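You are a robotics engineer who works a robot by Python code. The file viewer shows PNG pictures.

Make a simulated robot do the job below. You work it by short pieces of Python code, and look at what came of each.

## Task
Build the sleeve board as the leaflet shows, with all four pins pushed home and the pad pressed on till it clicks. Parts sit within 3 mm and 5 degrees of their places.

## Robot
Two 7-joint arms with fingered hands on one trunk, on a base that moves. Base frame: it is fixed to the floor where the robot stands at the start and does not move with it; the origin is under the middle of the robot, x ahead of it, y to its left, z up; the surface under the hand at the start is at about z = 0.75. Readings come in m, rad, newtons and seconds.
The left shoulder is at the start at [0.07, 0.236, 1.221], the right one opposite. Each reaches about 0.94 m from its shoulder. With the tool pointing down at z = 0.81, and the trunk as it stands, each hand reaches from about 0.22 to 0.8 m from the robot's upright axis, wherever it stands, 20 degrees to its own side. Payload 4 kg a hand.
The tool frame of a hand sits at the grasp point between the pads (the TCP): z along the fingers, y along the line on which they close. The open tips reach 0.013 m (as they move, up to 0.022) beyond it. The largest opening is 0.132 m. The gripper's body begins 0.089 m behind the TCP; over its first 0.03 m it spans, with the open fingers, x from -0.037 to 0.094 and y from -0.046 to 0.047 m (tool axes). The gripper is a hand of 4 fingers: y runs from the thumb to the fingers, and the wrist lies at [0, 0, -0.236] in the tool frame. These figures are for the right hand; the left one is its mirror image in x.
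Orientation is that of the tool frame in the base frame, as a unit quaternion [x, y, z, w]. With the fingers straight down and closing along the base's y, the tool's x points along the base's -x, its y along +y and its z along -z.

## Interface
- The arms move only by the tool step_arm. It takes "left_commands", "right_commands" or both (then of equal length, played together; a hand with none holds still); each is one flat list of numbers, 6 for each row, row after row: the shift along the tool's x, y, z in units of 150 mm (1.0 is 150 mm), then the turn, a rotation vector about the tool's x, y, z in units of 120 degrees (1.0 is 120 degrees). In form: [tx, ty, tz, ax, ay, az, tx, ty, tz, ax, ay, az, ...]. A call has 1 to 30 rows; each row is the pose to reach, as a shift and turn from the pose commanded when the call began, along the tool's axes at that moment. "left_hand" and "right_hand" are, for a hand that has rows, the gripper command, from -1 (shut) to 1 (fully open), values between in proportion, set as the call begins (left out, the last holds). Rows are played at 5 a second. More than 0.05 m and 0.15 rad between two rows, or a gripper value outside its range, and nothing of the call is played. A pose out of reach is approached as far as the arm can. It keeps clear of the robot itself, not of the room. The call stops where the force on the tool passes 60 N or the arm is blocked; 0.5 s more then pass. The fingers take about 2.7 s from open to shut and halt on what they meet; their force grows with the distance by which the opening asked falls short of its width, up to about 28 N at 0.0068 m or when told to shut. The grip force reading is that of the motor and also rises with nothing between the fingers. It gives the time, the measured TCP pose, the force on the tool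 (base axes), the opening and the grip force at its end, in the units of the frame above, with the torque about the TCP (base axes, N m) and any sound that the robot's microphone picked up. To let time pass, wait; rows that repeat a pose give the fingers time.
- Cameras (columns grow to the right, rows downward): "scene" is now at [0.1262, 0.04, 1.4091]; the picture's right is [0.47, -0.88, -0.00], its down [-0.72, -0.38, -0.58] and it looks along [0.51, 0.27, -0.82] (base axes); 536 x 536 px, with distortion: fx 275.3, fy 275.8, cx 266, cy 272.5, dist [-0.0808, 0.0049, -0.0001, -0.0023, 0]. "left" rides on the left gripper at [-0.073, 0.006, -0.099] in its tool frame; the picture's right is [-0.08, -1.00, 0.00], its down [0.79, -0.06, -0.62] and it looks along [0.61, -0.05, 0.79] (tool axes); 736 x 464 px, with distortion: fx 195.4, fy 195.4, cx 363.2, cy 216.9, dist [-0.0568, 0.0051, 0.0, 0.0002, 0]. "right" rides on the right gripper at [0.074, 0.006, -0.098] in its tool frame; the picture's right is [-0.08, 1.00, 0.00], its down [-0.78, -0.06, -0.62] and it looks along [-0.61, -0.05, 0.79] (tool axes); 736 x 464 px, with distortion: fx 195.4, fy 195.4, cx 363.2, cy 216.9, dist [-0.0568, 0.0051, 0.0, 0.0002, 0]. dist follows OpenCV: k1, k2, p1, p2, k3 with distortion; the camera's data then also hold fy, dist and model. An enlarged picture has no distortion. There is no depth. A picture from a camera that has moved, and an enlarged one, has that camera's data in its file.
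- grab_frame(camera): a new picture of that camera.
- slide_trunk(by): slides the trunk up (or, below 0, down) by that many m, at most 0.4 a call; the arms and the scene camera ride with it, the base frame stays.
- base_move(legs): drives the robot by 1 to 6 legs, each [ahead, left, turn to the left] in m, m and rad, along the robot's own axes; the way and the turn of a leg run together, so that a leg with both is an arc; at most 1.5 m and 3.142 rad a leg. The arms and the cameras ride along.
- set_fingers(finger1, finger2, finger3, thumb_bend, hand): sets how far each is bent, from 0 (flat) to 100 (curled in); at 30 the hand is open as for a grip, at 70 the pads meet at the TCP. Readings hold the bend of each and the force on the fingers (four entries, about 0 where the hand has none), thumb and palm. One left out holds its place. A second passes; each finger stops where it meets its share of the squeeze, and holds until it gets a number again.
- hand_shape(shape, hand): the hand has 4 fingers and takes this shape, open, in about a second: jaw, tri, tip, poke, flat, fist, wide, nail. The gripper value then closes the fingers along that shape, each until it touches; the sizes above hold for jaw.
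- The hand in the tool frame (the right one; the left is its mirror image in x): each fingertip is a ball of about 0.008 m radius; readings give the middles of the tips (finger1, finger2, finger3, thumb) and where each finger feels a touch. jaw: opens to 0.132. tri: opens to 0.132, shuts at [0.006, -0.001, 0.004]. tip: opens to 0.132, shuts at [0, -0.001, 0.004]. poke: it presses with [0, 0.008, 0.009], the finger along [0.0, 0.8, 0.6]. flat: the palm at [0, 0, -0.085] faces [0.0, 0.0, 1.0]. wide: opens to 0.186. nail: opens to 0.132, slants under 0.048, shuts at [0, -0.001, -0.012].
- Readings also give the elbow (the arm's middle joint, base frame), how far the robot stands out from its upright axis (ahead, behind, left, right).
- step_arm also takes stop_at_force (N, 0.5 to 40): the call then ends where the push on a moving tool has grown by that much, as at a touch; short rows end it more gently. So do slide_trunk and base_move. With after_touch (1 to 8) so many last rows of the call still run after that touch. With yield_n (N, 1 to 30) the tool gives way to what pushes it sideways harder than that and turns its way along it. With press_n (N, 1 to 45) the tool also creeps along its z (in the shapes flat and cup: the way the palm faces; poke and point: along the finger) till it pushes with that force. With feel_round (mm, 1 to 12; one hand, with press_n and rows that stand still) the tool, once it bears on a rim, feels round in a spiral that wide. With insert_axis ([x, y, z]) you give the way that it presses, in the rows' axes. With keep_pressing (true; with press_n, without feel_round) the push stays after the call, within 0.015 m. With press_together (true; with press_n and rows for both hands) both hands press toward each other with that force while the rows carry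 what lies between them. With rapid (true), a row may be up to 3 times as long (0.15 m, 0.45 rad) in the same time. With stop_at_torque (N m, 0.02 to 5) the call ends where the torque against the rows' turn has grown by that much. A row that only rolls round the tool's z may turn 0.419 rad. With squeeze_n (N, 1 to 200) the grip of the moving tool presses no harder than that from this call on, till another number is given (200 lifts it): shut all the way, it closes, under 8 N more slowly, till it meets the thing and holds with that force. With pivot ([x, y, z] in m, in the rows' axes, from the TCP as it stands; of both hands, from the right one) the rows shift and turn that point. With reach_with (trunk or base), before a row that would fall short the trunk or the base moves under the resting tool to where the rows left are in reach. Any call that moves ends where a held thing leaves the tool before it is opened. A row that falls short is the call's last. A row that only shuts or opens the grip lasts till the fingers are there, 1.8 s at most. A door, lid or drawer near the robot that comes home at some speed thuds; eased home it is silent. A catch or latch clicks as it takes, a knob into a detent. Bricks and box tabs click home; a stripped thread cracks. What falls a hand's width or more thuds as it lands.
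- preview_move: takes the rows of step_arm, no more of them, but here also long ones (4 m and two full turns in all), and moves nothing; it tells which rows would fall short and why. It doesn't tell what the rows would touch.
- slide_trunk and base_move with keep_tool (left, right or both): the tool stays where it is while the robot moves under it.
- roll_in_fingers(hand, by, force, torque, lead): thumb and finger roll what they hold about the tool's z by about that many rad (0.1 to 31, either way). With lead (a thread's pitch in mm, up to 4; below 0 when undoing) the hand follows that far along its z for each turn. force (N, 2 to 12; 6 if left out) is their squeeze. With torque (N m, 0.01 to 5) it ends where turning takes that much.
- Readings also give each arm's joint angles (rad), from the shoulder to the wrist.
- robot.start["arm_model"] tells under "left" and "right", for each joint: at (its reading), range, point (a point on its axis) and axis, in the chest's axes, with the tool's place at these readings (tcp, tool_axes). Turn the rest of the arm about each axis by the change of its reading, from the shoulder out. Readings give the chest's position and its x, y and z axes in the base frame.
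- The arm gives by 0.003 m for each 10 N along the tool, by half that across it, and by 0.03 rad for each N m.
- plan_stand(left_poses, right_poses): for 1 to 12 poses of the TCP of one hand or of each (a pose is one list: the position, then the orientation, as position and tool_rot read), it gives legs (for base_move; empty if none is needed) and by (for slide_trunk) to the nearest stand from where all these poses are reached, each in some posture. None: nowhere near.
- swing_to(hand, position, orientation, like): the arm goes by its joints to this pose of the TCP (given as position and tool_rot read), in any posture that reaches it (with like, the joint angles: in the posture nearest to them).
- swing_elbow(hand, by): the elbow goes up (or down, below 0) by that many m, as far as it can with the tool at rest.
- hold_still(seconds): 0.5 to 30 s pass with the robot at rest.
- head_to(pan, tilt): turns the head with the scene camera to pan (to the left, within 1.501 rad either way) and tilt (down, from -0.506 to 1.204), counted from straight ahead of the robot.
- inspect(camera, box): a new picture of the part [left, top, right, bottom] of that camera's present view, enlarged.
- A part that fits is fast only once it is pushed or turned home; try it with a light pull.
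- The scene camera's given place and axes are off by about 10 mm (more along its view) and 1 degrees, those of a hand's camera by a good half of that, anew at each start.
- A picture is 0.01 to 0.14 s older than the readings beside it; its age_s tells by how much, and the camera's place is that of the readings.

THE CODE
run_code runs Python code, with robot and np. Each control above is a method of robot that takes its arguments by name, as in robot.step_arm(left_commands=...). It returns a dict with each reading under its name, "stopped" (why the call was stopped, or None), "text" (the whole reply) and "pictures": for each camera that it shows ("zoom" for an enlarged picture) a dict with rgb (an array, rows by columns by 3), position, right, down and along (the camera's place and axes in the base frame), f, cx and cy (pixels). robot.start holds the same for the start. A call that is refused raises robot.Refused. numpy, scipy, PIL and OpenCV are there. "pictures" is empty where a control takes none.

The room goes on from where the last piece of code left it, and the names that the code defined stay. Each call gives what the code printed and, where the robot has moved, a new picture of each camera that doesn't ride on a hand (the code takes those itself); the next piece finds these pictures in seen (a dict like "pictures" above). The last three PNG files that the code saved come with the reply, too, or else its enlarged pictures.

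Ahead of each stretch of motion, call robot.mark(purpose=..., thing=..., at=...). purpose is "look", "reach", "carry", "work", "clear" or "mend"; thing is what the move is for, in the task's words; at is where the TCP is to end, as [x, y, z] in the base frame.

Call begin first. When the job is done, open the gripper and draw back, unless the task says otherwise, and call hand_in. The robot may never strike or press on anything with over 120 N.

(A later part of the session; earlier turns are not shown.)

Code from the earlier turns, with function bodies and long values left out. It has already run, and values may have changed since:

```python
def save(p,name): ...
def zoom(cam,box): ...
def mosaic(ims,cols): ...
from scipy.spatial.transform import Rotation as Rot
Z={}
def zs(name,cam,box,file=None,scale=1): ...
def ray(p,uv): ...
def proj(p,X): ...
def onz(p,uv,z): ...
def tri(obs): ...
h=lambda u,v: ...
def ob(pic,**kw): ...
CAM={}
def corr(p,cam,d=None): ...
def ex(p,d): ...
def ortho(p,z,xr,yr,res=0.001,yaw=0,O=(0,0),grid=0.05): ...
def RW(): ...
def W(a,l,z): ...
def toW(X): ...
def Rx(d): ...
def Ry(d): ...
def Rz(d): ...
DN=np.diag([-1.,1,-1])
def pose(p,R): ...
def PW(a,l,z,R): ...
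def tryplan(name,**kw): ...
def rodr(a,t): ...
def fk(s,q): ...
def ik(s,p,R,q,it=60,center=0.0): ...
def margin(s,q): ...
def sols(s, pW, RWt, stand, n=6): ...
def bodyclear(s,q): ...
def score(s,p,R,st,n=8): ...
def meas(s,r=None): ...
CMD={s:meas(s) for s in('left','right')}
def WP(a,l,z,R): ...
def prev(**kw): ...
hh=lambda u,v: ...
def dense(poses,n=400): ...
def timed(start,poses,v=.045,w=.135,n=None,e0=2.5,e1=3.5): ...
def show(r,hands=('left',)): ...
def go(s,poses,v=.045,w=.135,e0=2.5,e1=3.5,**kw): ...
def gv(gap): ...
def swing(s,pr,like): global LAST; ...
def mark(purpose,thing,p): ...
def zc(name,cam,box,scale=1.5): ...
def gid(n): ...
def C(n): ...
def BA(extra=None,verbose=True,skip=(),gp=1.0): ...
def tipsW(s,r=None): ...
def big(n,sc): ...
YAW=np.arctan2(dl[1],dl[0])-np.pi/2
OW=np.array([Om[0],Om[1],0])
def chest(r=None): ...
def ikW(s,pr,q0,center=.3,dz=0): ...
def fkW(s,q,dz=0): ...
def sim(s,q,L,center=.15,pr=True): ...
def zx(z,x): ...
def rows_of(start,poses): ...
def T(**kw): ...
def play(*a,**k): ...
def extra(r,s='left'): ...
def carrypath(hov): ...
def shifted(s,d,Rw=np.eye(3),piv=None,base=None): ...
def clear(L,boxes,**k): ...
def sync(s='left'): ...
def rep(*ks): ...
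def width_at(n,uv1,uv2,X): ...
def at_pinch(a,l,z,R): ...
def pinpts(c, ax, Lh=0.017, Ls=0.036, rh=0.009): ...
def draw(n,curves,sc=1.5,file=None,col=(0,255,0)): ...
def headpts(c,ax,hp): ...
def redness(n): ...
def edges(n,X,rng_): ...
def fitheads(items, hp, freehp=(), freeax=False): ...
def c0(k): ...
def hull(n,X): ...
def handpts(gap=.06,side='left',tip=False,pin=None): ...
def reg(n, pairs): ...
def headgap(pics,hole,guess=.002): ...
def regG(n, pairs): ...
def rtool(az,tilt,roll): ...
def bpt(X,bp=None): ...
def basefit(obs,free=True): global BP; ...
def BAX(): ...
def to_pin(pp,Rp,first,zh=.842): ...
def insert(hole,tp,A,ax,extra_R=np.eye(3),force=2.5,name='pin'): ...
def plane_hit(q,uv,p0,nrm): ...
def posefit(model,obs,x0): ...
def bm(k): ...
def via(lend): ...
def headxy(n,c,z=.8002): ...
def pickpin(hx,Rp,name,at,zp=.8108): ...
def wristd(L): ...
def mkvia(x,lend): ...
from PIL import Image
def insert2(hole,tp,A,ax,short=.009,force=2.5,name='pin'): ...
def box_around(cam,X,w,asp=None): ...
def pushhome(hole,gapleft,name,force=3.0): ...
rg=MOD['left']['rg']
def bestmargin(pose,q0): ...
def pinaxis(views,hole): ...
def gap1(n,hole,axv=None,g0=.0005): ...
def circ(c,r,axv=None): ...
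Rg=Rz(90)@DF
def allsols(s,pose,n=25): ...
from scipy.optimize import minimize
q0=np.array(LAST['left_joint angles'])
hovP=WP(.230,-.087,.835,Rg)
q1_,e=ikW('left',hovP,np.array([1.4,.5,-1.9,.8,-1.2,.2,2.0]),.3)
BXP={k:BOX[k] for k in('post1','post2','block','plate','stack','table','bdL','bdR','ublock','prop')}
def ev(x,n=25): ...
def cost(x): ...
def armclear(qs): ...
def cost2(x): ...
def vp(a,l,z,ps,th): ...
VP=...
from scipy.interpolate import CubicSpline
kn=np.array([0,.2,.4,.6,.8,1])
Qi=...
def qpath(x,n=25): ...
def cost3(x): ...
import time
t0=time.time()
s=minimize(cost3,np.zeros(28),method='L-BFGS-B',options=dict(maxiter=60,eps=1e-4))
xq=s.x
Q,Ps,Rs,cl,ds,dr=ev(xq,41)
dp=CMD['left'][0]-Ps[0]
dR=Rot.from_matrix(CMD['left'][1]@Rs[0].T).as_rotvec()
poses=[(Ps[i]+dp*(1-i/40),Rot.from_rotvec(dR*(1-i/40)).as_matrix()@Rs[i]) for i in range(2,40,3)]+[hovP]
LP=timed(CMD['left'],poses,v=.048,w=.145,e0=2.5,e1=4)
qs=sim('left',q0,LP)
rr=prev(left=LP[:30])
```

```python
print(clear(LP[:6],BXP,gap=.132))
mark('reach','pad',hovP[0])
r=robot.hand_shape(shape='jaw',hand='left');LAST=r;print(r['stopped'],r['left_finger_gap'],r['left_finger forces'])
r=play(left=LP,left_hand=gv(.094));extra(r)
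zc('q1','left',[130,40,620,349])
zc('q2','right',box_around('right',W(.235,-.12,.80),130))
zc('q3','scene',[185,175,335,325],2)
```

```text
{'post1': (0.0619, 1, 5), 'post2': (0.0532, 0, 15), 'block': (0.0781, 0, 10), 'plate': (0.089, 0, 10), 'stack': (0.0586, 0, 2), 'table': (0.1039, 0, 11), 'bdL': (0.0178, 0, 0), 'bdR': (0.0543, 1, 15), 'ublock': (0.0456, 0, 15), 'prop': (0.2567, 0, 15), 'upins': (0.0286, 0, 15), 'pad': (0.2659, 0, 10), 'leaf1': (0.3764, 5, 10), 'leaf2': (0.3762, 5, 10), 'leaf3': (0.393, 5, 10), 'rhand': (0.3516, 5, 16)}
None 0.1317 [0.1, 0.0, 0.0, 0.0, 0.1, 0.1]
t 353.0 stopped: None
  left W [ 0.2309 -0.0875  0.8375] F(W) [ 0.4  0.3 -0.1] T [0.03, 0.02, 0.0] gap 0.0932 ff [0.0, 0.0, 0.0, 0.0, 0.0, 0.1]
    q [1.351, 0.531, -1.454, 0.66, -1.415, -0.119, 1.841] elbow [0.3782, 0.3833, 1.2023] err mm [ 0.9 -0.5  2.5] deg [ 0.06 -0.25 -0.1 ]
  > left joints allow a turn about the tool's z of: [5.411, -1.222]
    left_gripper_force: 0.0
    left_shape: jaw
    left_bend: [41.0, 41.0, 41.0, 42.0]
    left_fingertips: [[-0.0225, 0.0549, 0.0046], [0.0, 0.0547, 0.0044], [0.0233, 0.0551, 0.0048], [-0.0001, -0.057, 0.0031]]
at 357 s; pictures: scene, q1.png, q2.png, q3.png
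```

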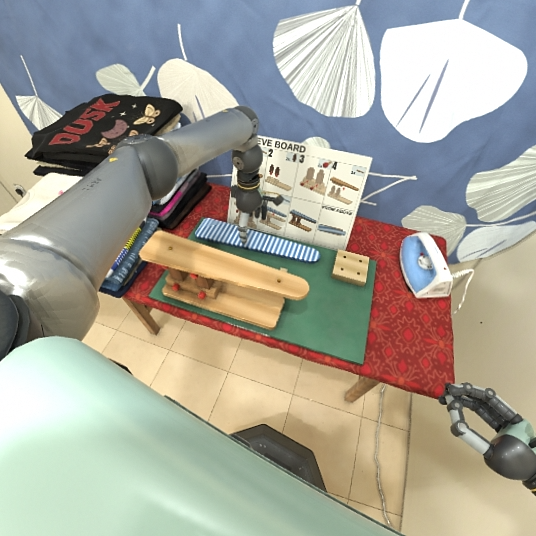

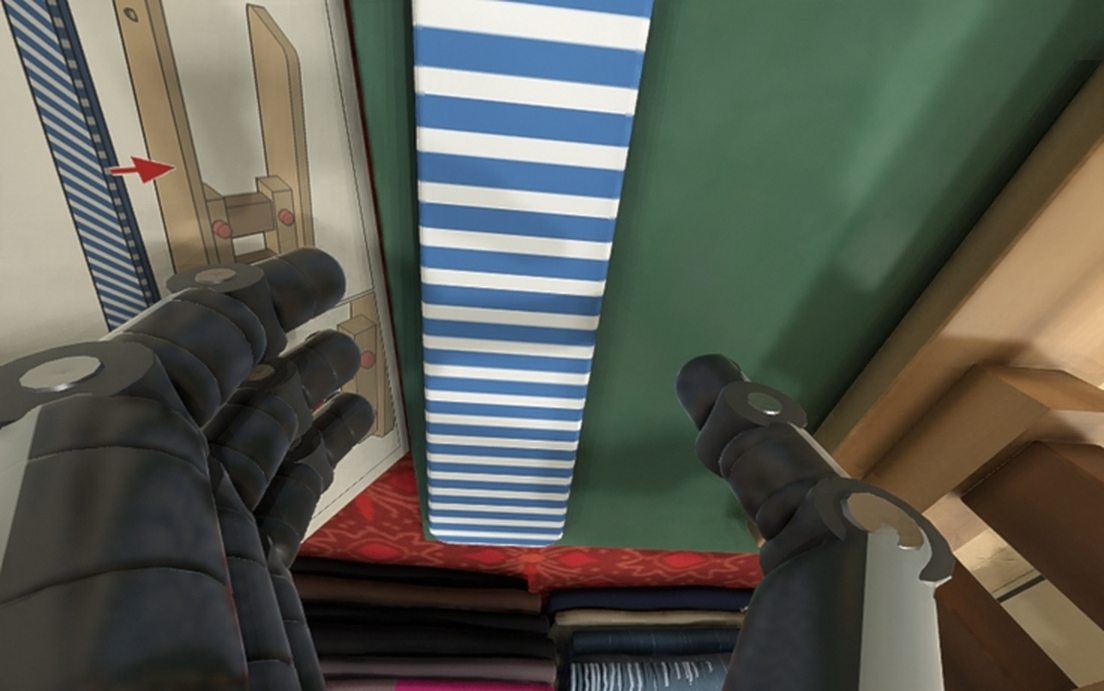

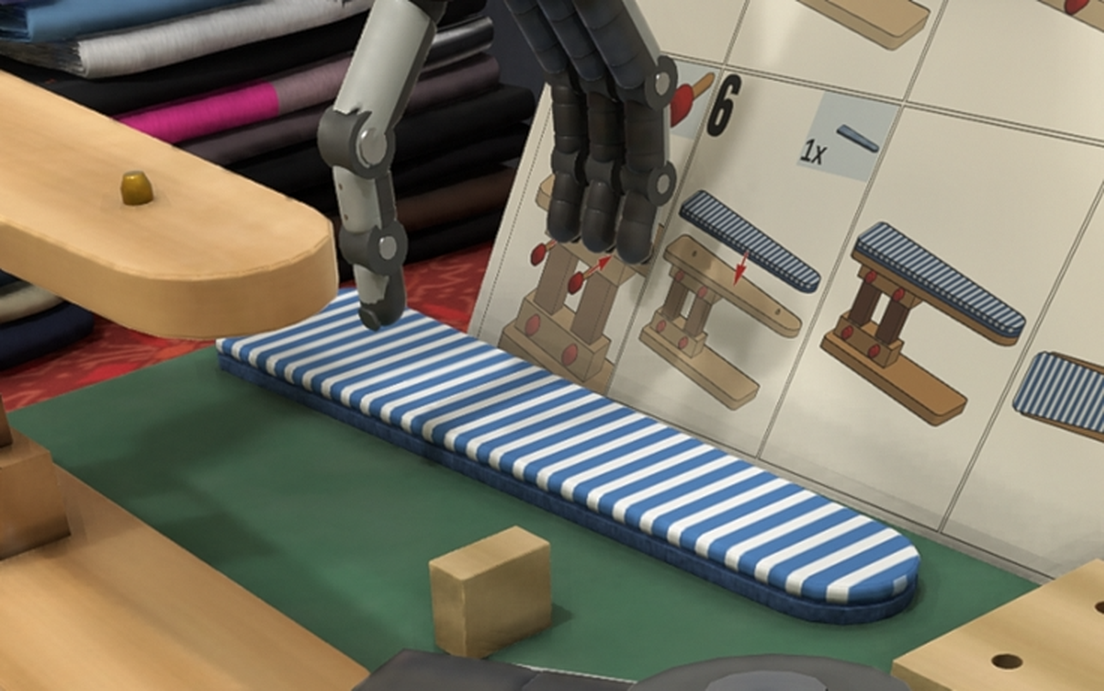

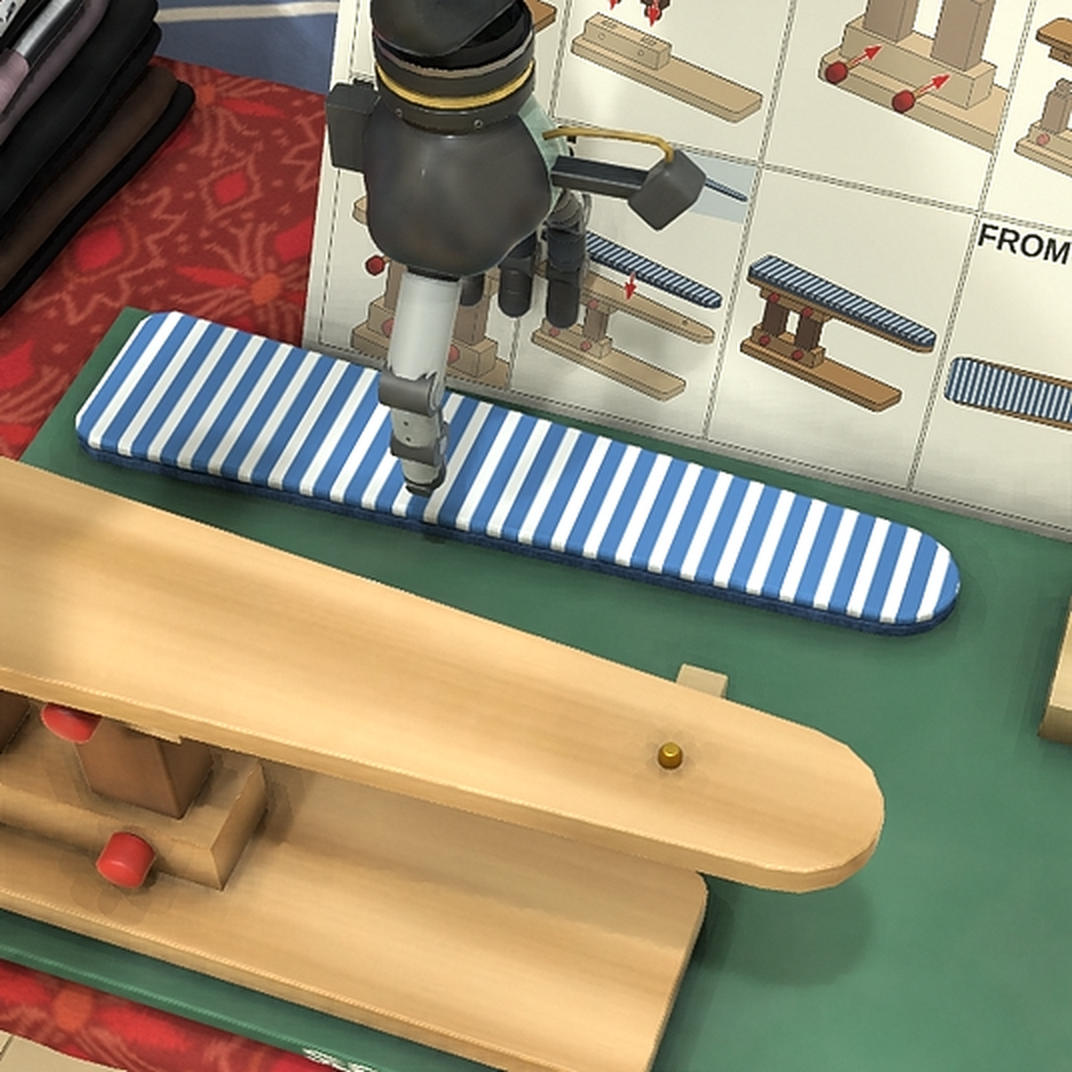

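```python
p=robot.grab_frame(camera='left')['pictures']['left'];Z['q0']=p;CAM['q0']='left'
a1=ortho(C('q1'),.778,(.17,.31),(-.22,.13),.0003,YAW,OW,.01)
a2=ortho(C('q3'),.778,(.17,.31),(-.22,.13),.0003,YAW,OW,.01)
Image.fromarray(np.vstack([a1,a2])).save('t.png')
from scipy.ndimage import map_coordinates
def stripes(n,z,a,l0,l1):
    ls=np.arange(l0,l1,.0001);X=np.array([W(a,l,z) for l in ls]);uv=proj(C(n),X);I=Z[n]['rgb'][...,0].astype(float)
    v=map_coordinates(I,[uv[:,1],uv[:,0]],order=1);th=(np.percentile(v,10)+np.percentile(v,90))/2;k=np.where(np.diff((v>th).astype(int))==1)[0];return ls[k]
for n in('q1','q3','p1'):
    e=stripes(n,.778,.245,-.17,.06);print(n,(e*1000).round(1),np.diff(e).mean())
print(toW(C('q1')['position']))
```

```text
q1 [-157.1 -142.3 -126.9 -112.   -97.   -81.6  -66.5  -52.   -36.7  -21.6   -6.3    9.    23.8   38.9   54.2] 0.01509285714285548
q3 [-156.6 -141.6 -126.1 -111.2  -96.3  -80.6  -35.7  -20.6   -5.4    9.8   24.9   39.8   55.2] 0.017649999999998056
p1 [-156.5 -141.7 -126.2 -111.3  -96.3  -81.   -66.   -50.9  -35.6  -20.7   -5.5    9.7   24.7   39.6   55.1] 0.01511428571428405
[ 0.236  -0.1528  0.9268]
at 359 s; pictures: t.png
```

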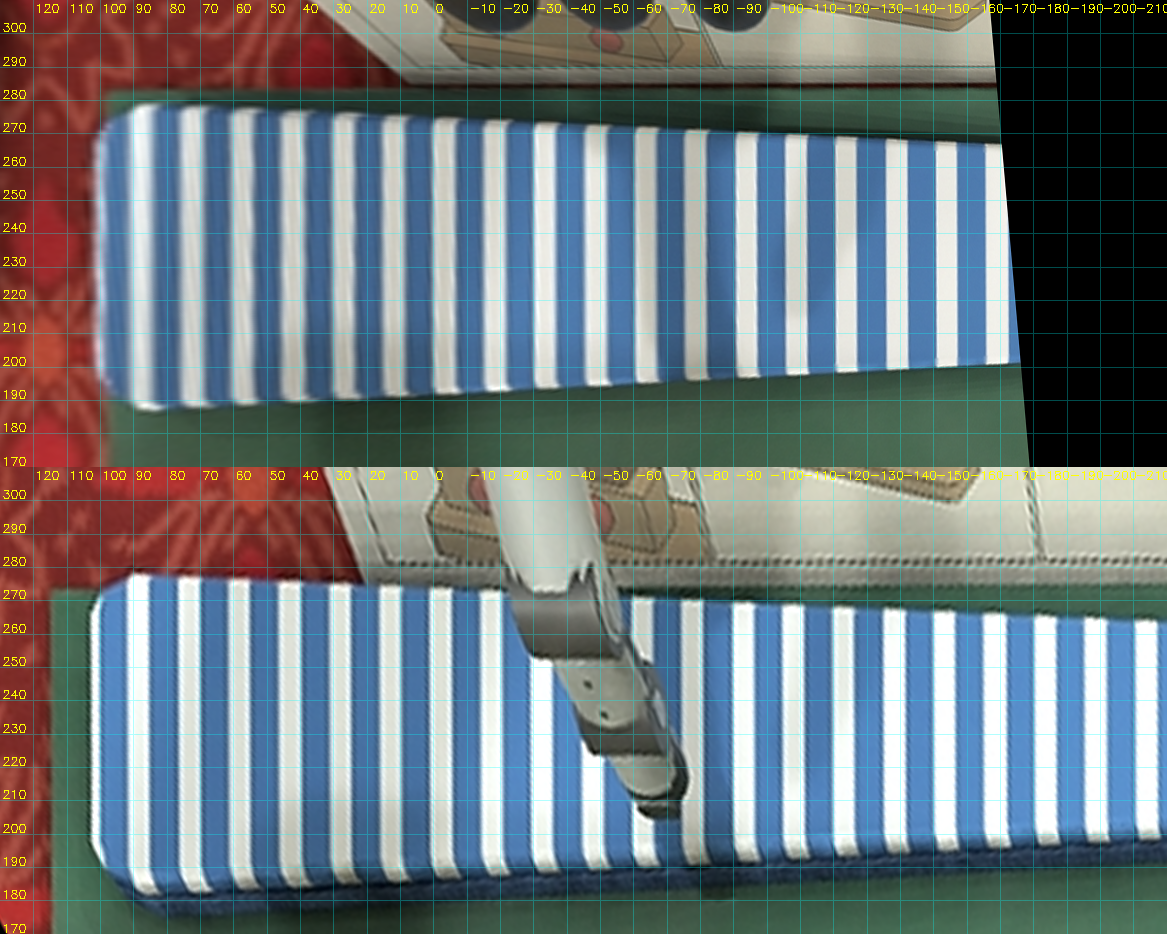

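```python
sync()
p_,R_=meas('left');pw_=toW(p_)
gP=WP(.2343,-.087,.7765,Rg)
Ld=timed(CMD['left'],[shifted('left',(.2343-pw_[0],0,-.03)),gP],v=.012,e0=1.5,e1=3)
rr=prev(left=Ld);print(rr['text'])
qs=sim('left',np.array(LAST['left_joint angles']),Ld)
if 'every row is in reach' in rr['text']:
    mark('reach','pad',gP[0])
    r=play(left=Ld,left_hand=gv(.090));extra(r)
    zc('q1','left',[130,40,620,349]);zc('q2','right',box_around('right',W(.235,-.087,.78),90))
```

```text
every row is in reach
left fingertips at the last pose, as now bent (base frame): [[0.721, 0.358, 0.771], [0.717, 0.38, 0.771], [0.713, 0.403, 0.771], [0.606, 0.363, 0.773]]
     0 [ 1.35  0.51 -1.48  0.61 -1.4  -0.1   1.81] 0.0 [0.38 0.37 1.2 ]
     3 [ 1.32  0.43 -1.53  0.45 -1.33 -0.04  1.75] 0.0 [0.39 0.35 1.18]
     6 [ 1.3   0.32 -1.7   0.26 -1.27  0.13  1.71] 0.0 [0.4  0.31 1.17]
     7 [ 1.31  0.32 -1.74  0.28 -1.26  0.17  1.73] 0.0 [0.4  0.31 1.17]
t 364.3 stopped: None
  left W [ 0.2339 -0.0858  0.777 ] F(W) [-0.4 -0.   0.3] T [-0.02, 0.0, 0.01] gap 0.0899 ff [0.1, 0.0, 0.0, 0.1, 0.1, 0.0]
    q [1.283, 0.368, -1.532, 0.326, -1.292, -0.023, 1.681] elbow [0.3888, 0.3323, 1.1695] err mm [-0.4  1.2  0.5] deg [ 0.07 -0.09 -0.1 ]
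  > left joints allow a turn about the tool's z of: [5.411, -1.571]
    left_gripper_force: 0.1
    left_shape: jaw
    left_bend: [43.0, 43.0, 43.0, 43.0]
    left_fingertips: [[-0.0227, 0.053, 0.005], [0.0003, 0.0536, 0.0046], [0.023, 0.0534, 0.0048], [0.0007, -0.0538, 0.0042]]
at 367 s; pictures: scene, q1.png, q2.png
```

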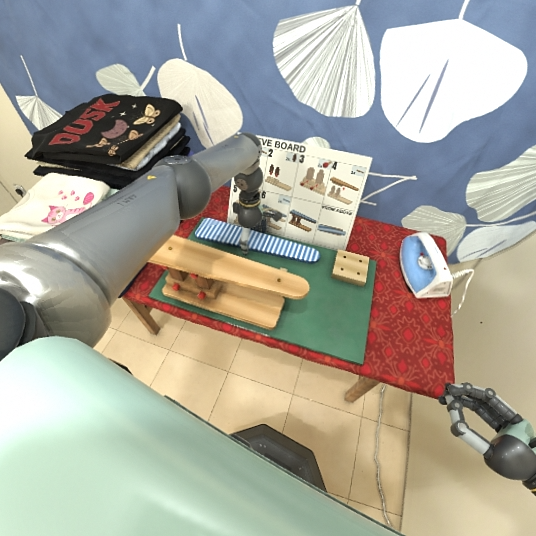

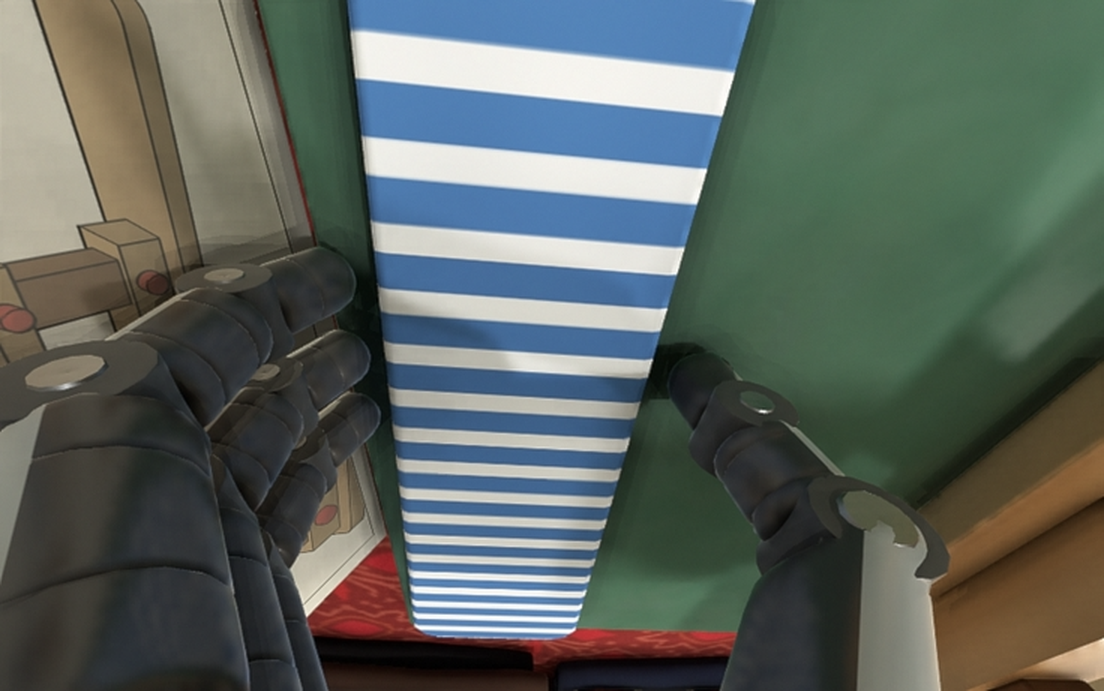

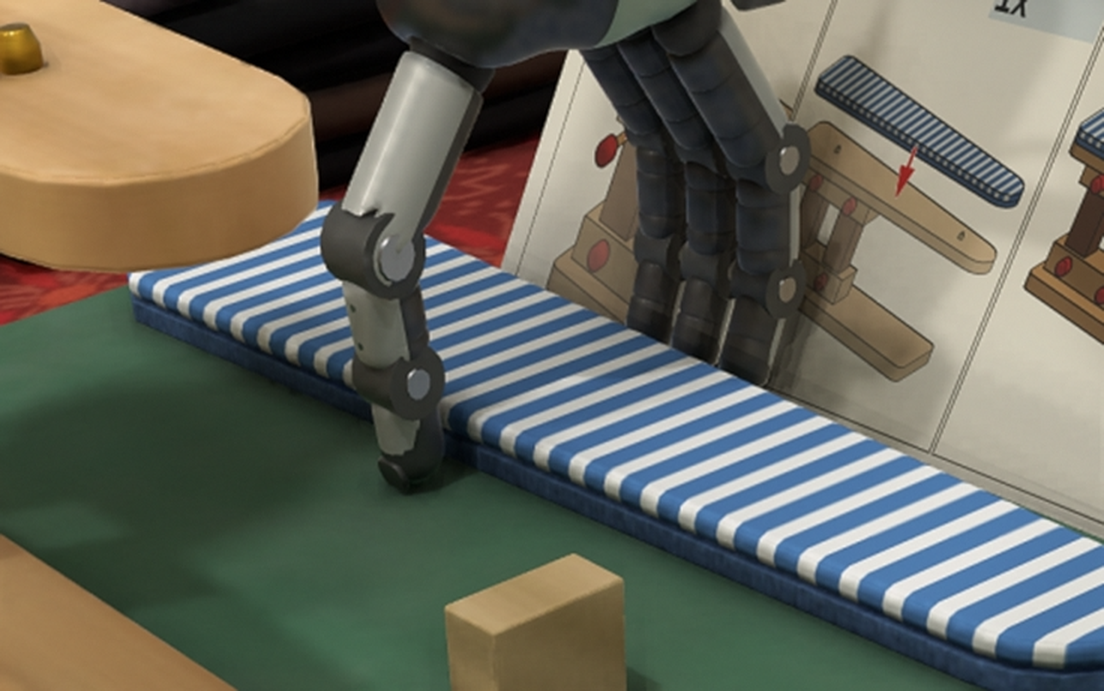

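```python
r=play(left=[gP]*3,left_hand=-1,squeeze_n=11);extra(r)
ff=r['left_finger forces']
if ff[4]>5 and sum(ff[:3])>5 and r['left_finger_gap']>.06:
    mark('carry','pad',W(.003,-.087,.965))
    r=play(left=timed(CMD['left'],[shifted('left',(-.005,0,.035))],v=.007,e0=2,e1=1.5));extra(r)
zc('r1','left',[130,40,620,349]);zc('r2','right',box_around('right',W(.235,-.12,.80),130))
```

```text
t 370.8 stopped: None
  left W [ 0.2334 -0.0863  0.777 ] F(W) [ 0.1 -0.2  0.1] T [0.02, -0.05, -0.01] gap 0.0707 ff [4.1, 3.8, 4.1, 0.0, 11.2, 0.0]
    q [1.281, 0.382, -1.522, 0.353, -1.293, -0.035, 1.691] elbow [0.3903, 0.3382, 1.1709] err mm [-0.9  0.7  0.5] deg [ 0.07 -0.09 -0.1 ]
  > left joints allow a turn about the tool's z of: [5.411, -1.571]
    left_mean force: [0.03, 0.08, 0.01]
    left_gripper_force: 11.0
    left_shape: jaw
    left_bend: [50.0, 49.0, 49.0, 48.0]
    left_fingertips: [[-0.0222, 0.0404, 0.0056], [0.0005, 0.0423, 0.0049], [0.0234, 0.0431, 0.0048], [0.0002, -0.0468, 0.003]]
    left_touch: [[-0.0236, 0.0354, 0.0051], [-0.0009, 0.0359, 0.0045], [0.0239, 0.0383, 0.0069], [0.0004, -0.0401, 0.0036]]
t 373.5 stopped: None
  left W [ 0.2283 -0.0873  0.8103] F(W) [-0.1 -0.1 -0.6] T [0.01, 0.0, 0.01] gap 0.0708 ff [4.4, 3.6, 3.6, 0.0, 11.4, 0.1]
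    q [1.33, 0.51, -1.548, 0.632, -1.34, -0.047, 1.845] elbow [0.3826, 0.3805, 1.1889] err mm [-1.  -0.3 -1.2] deg [ 0.    0.   -0.01]
  > left joints allow a turn about the tool's z of: [5.411, -1.396]
    left_gripper_force: 11.6
    left_shape: jaw
    left_bend: [50.0, 50.0, 49.0, 48.0]
    left_fingertips: [[-0.0235, 0.0402, 0.0051], [0.0005, 0.0423, 0.0049], [0.0234, 0.0431, 0.0048], [0.0002, -0.0468, 0.003]]
    left_touch: [[-0.0224, 0.0347, 0.0044], [-0.0002, 0.0371, 0.0055], [0.0224, 0.0374, 0.0053], [0.0001, -0.04, 0.0027]]
at 376 s; pictures: scene, r1.png, r2.png
```

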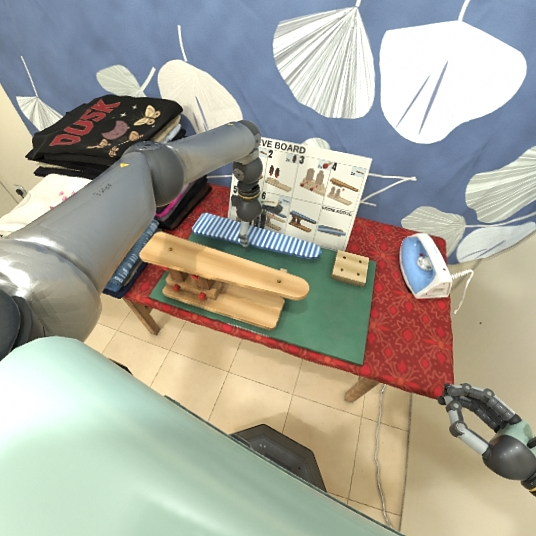

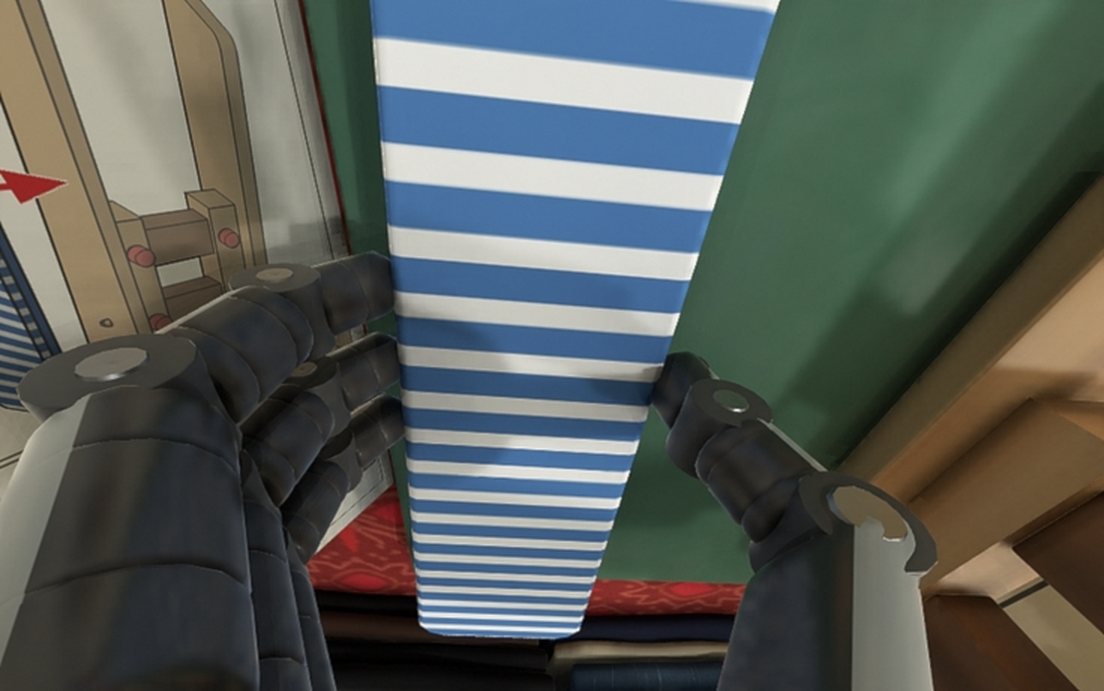

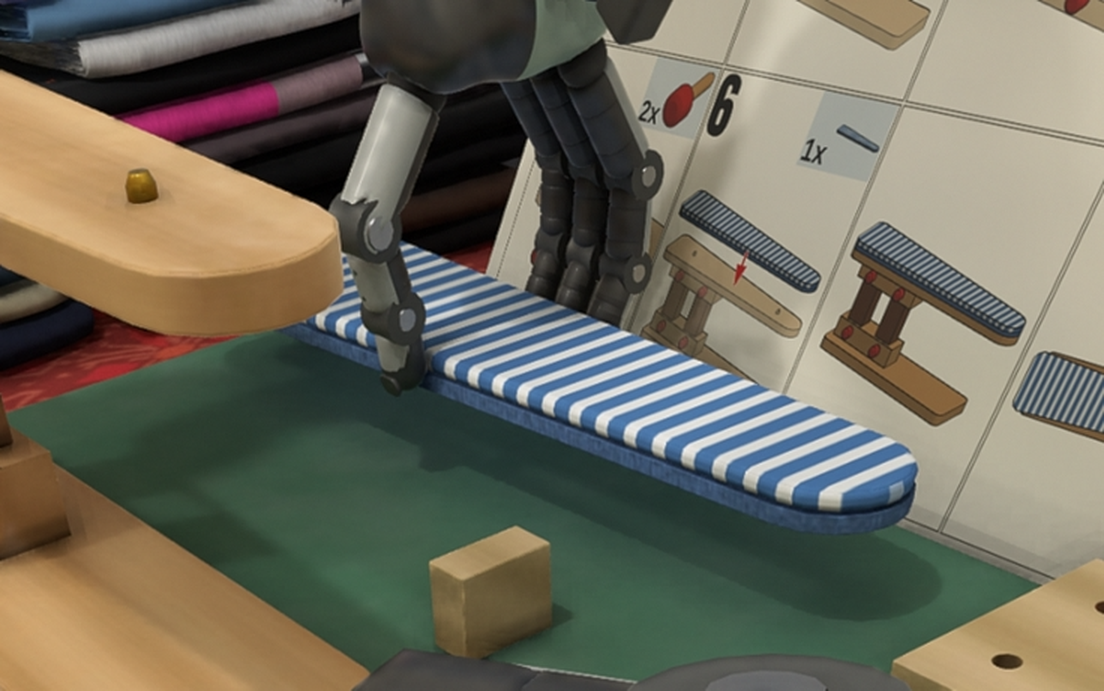

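```python
zc('r3','scene',[130,165,330,365],2)
a1=ortho(C('r3'),.8115,(.16,.30),(-.34,.13),.0004,YAW,OW,.01)
a3=ortho(C('r3'),.932,(-.06,.07),(-.34,.13),.0004,YAW,OW,.01)
Image.fromarray(np.vstack([a1,a3])).save('t.png')
sync()
Rh=Rz(-.6)@Rg
hb=WP(.005,-.0855,.961,Rh)
from scipy.interpolate import make_interp_spline
pts=np.array([toW(CMD['left'][0]),[.205,-.087,.90],[.135,-.0865,.972],[.05,-.086,.985],[.005,-.0855,.961]])
tt=np.r_[0,np.cumsum(np.linalg.norm(np.diff(pts,axis=0),axis=1))];tt/=tt[-1];sp=make_interp_spline(tt,pts,k=3)
poses=[WP(*sp(t),Rz(-.6*t)@Rg) for t in np.linspace(0,1,16)[1:]]
LC=timed(CMD['left'],poses,v=.028,e0=3,e1=4);print(len(LC),np.array([toW(p) for p,R in LC]).round(3))
qs=sim('left',np.array(LAST['left_joint angles']),LC)
rr=prev(left=LC);print(rr['text'])
```

```text
16 [[ 0.228 -0.087  0.815]
 [ 0.227 -0.087  0.828]
 [ 0.223 -0.087  0.85 ]
 [ 0.216 -0.087  0.876]
 [ 0.205 -0.087  0.9  ]
 [ 0.191 -0.087  0.923]
 [ 0.174 -0.087  0.943]
 [ 0.153 -0.087  0.961]
 [ 0.13  -0.086  0.974]
 [ 0.105 -0.086  0.983]
 [ 0.078 -0.086  0.987]
 [ 0.052 -0.086  0.985]
 [ 0.03  -0.086  0.978]
 [ 0.015 -0.086  0.97 ]
 [ 0.007 -0.086  0.963]
 [ 0.005 -0.086  0.961]]
     0 [ 1.34  0.48 -1.57  0.58 -1.34 -0.03  1.82] 0.0 [0.38 0.37 1.19]
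     3 [ 1.42  0.61 -1.53  0.85 -1.46 -0.06  1.96] 0.0 [0.37 0.41 1.22]
     6 [ 1.66  0.78 -1.78  1.27 -1.45  0.11  2.22] 0.0 [0.34 0.46 1.29]
     9 [ 1.86  0.94 -1.9   1.67 -1.46  0.16  2.44] 0.0 [0.29 0.5  1.32]
     12 [ 1.92  1.08 -1.94  1.99 -1.45  0.12  2.61] 0.0 [0.25 0.53 1.32]
     15 [ 1.91  1.12 -1.97  2.08 -1.42  0.08  2.66] 0.0 [0.24 0.54 1.31]
every row is in reach
left fingertips at the last pose, as now bent (base frame): [[0.48, 0.32, 0.957], [0.478, 0.343, 0.957], [0.476, 0.366, 0.957], [0.39, 0.33, 0.959]]
at 380 s; pictures: scene, r3.png, t.png
```

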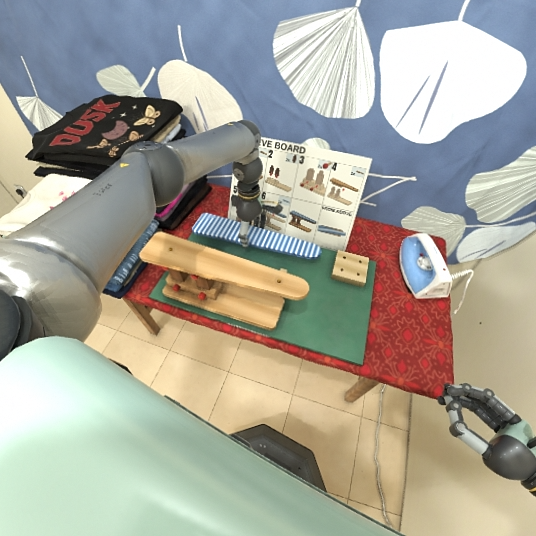

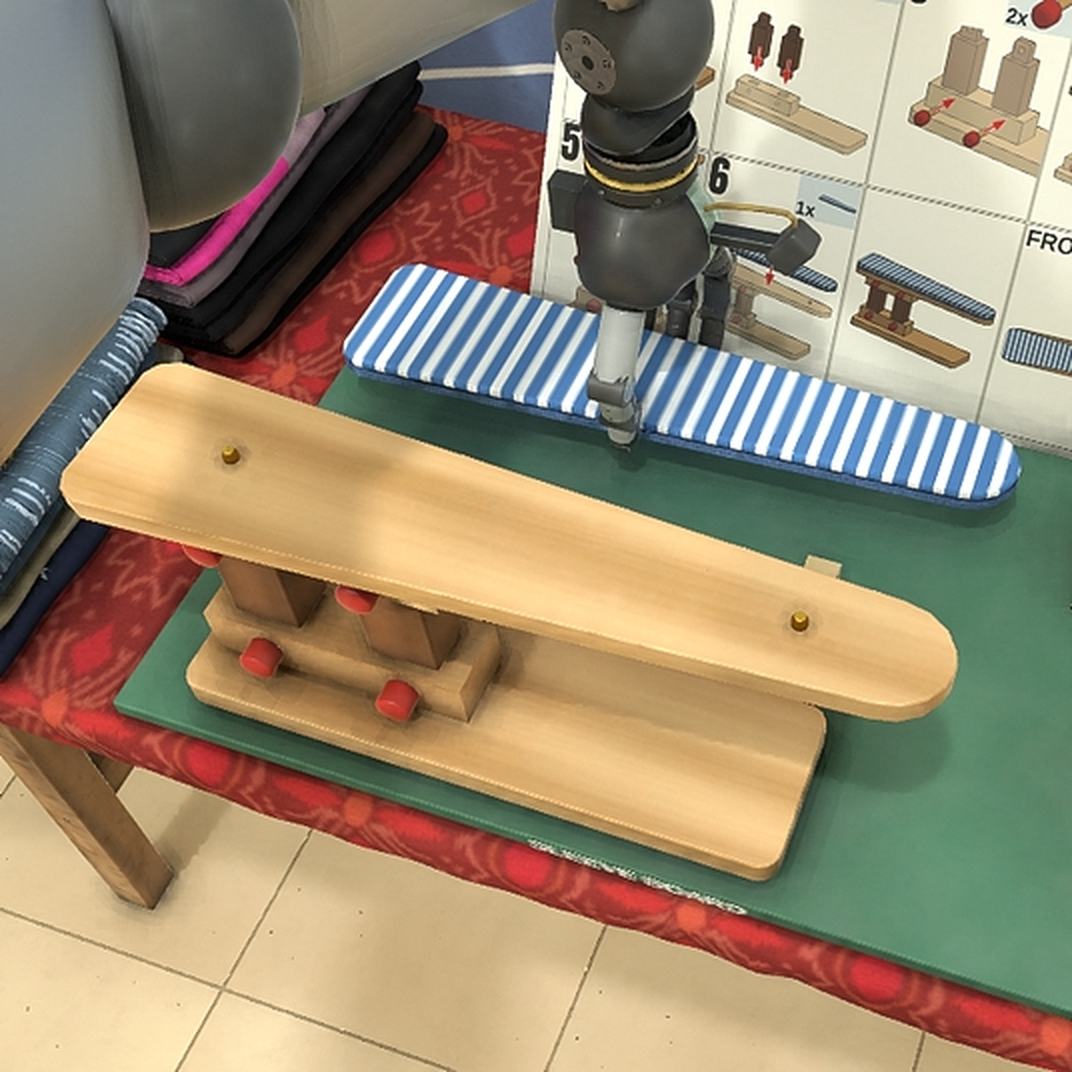

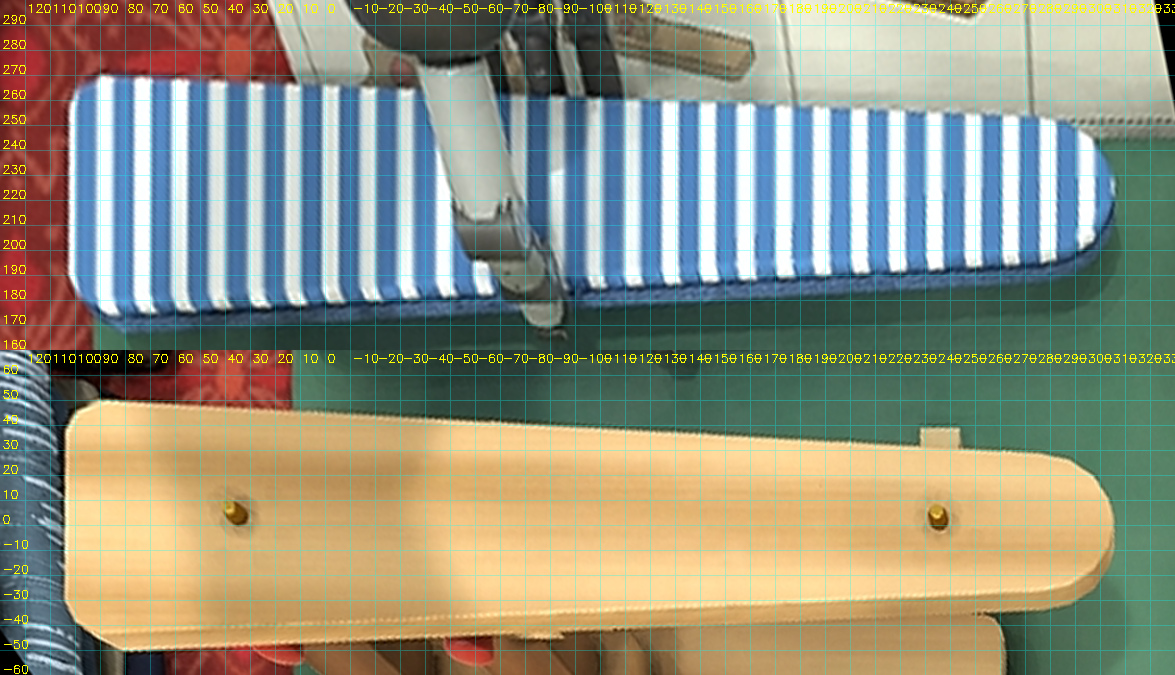

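```python
mark('carry','pad',hb[0])
r=play(left=LC);extra(r)
zc('s1','left',[130,40,620,349]);zc('s2','right',box_around('right',W(.003,-.17,.94),130));zc('s3','scene',[130,165,330,365],2)
```

```text
t 384.7 stopped: None
  left W [ 0.0055 -0.0842  0.9609] F(W) [ 0.3  0.7 -1.5] T [0.03, 0.0, 0.03] gap 0.0707 ff [4.0, 3.5, 3.5, 0.0, 10.9, 0.0]
    q [2.051, 1.101, -2.142, 2.103, -1.346, 0.115, 2.676] elbow [0.2383, 0.535, 1.335] err mm [ 0.5  1.3 -0.1] deg [-0.15  0.18  0.18]
  > left joints allow a turn about the tool's z of: [5.585, -0.349]
    left_gripper_force: 10.6
    left_shape: jaw
    left_bend: [51.0, 50.0, 49.0, 48.0]
    left_fingertips: [[-0.0235, 0.0402, 0.0051], [0.0005, 0.0423, 0.0049], [0.0234, 0.0431, 0.0048], [0.0002, -0.0468, 0.003]]
    left_touch: [[-0.0224, 0.0347, 0.0051], [0.0003, 0.0362, 0.0041], [0.0235, 0.0371, 0.0046], [0.0001, -0.0402, 0.0043]]
at 388 s; pictures: scene, s1.png, s2.png, s3.png
```

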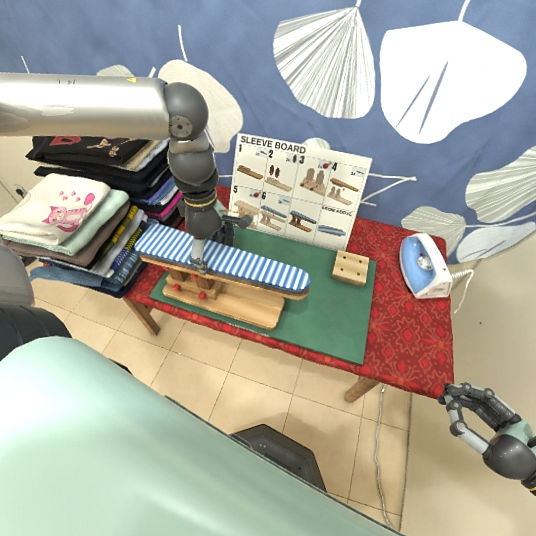

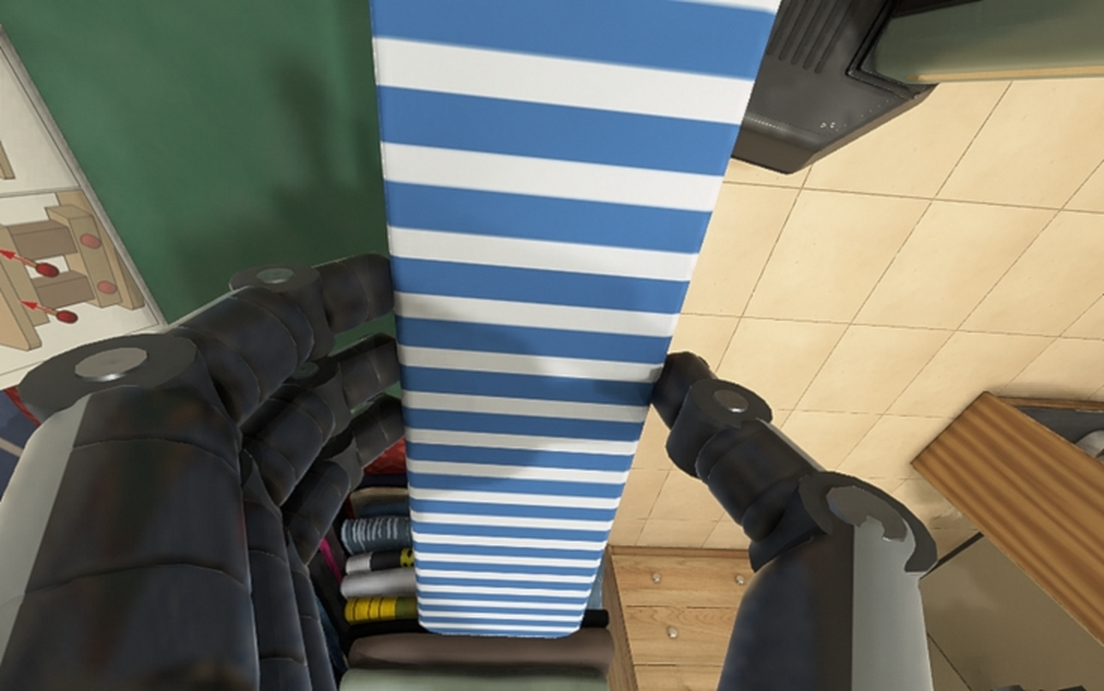

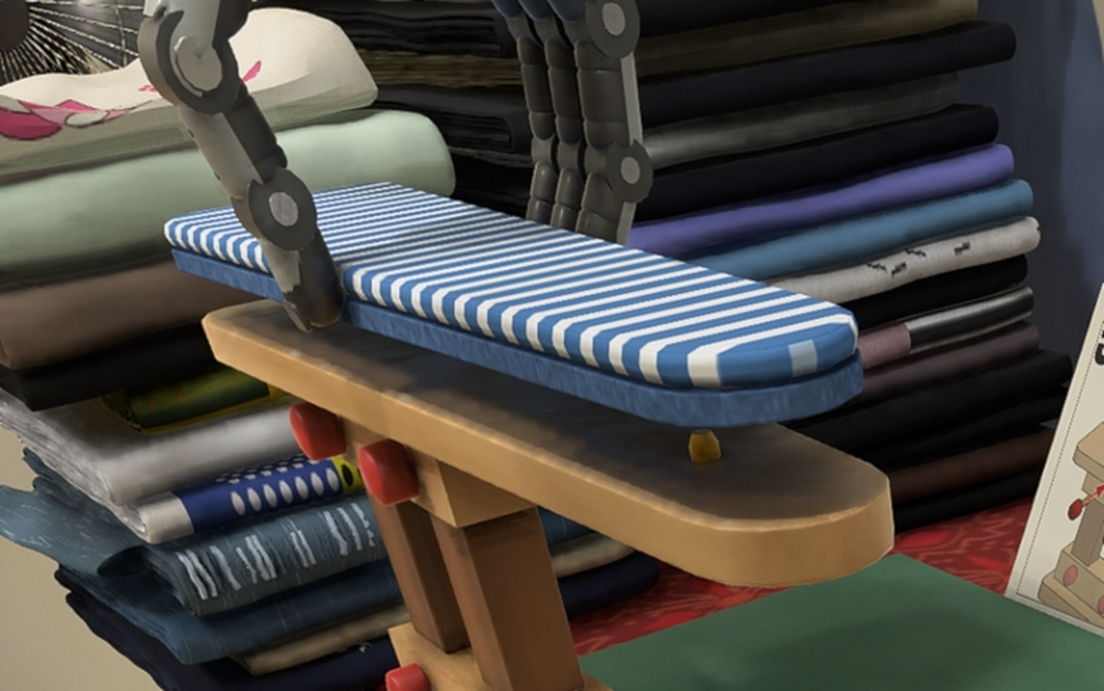

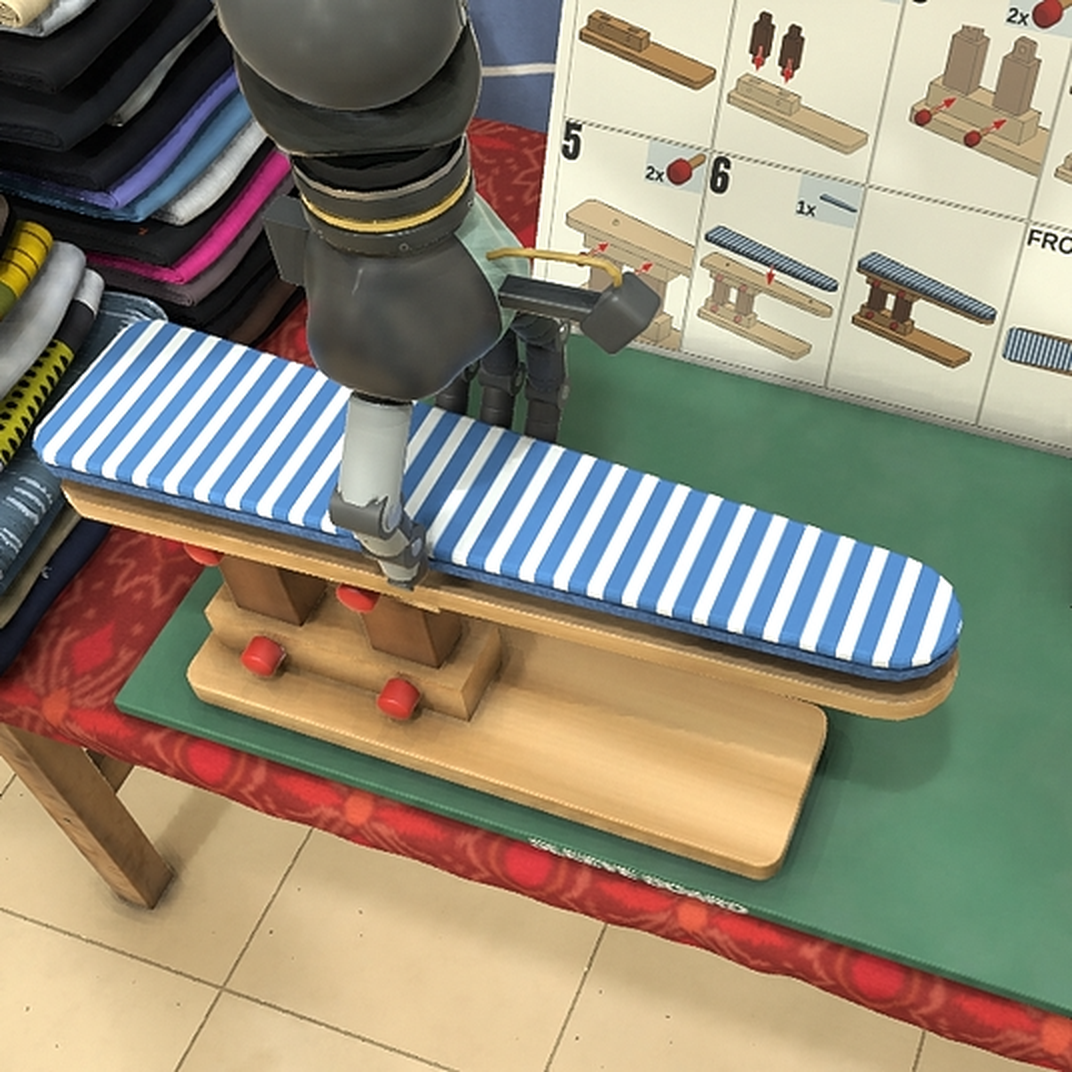

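```python
zc('u1','right',box_around('right',W(.003,-.28,.938),60));zc('u2','right',box_around('right',W(-.02,.07,.938),50))
zc('u3','scene',[270,255,320,305],2);zc('u4','scene',[128,218,178,268],2)
zc('u5','scene',[130,200,320,330],2)
a1=ortho(C('s3'),.962,(-.06,.07),(-.34,.13),.0004,YAW,OW,.01)
a2=ortho(C('s3'),.932,(-.06,.07),(-.34,.13),.0004,YAW,OW,.01)
a3=ortho(C('r3'),.932,(-.06,.07),(-.34,.13),.0004,YAW,OW,.01)
Image.fromarray(np.vstack([a1,a2,a3])).save('t.png')
Image.fromarray(np.vstack([big('u1',1.5),big('u2',1.5)])).save('t2.png')
Image.fromarray(np.hstack([big('u4',1.5),big('u3',1.5)])).save('t3.png')
```

```text
at 397 s; pictures: t.png, t2.png, t3.png
```

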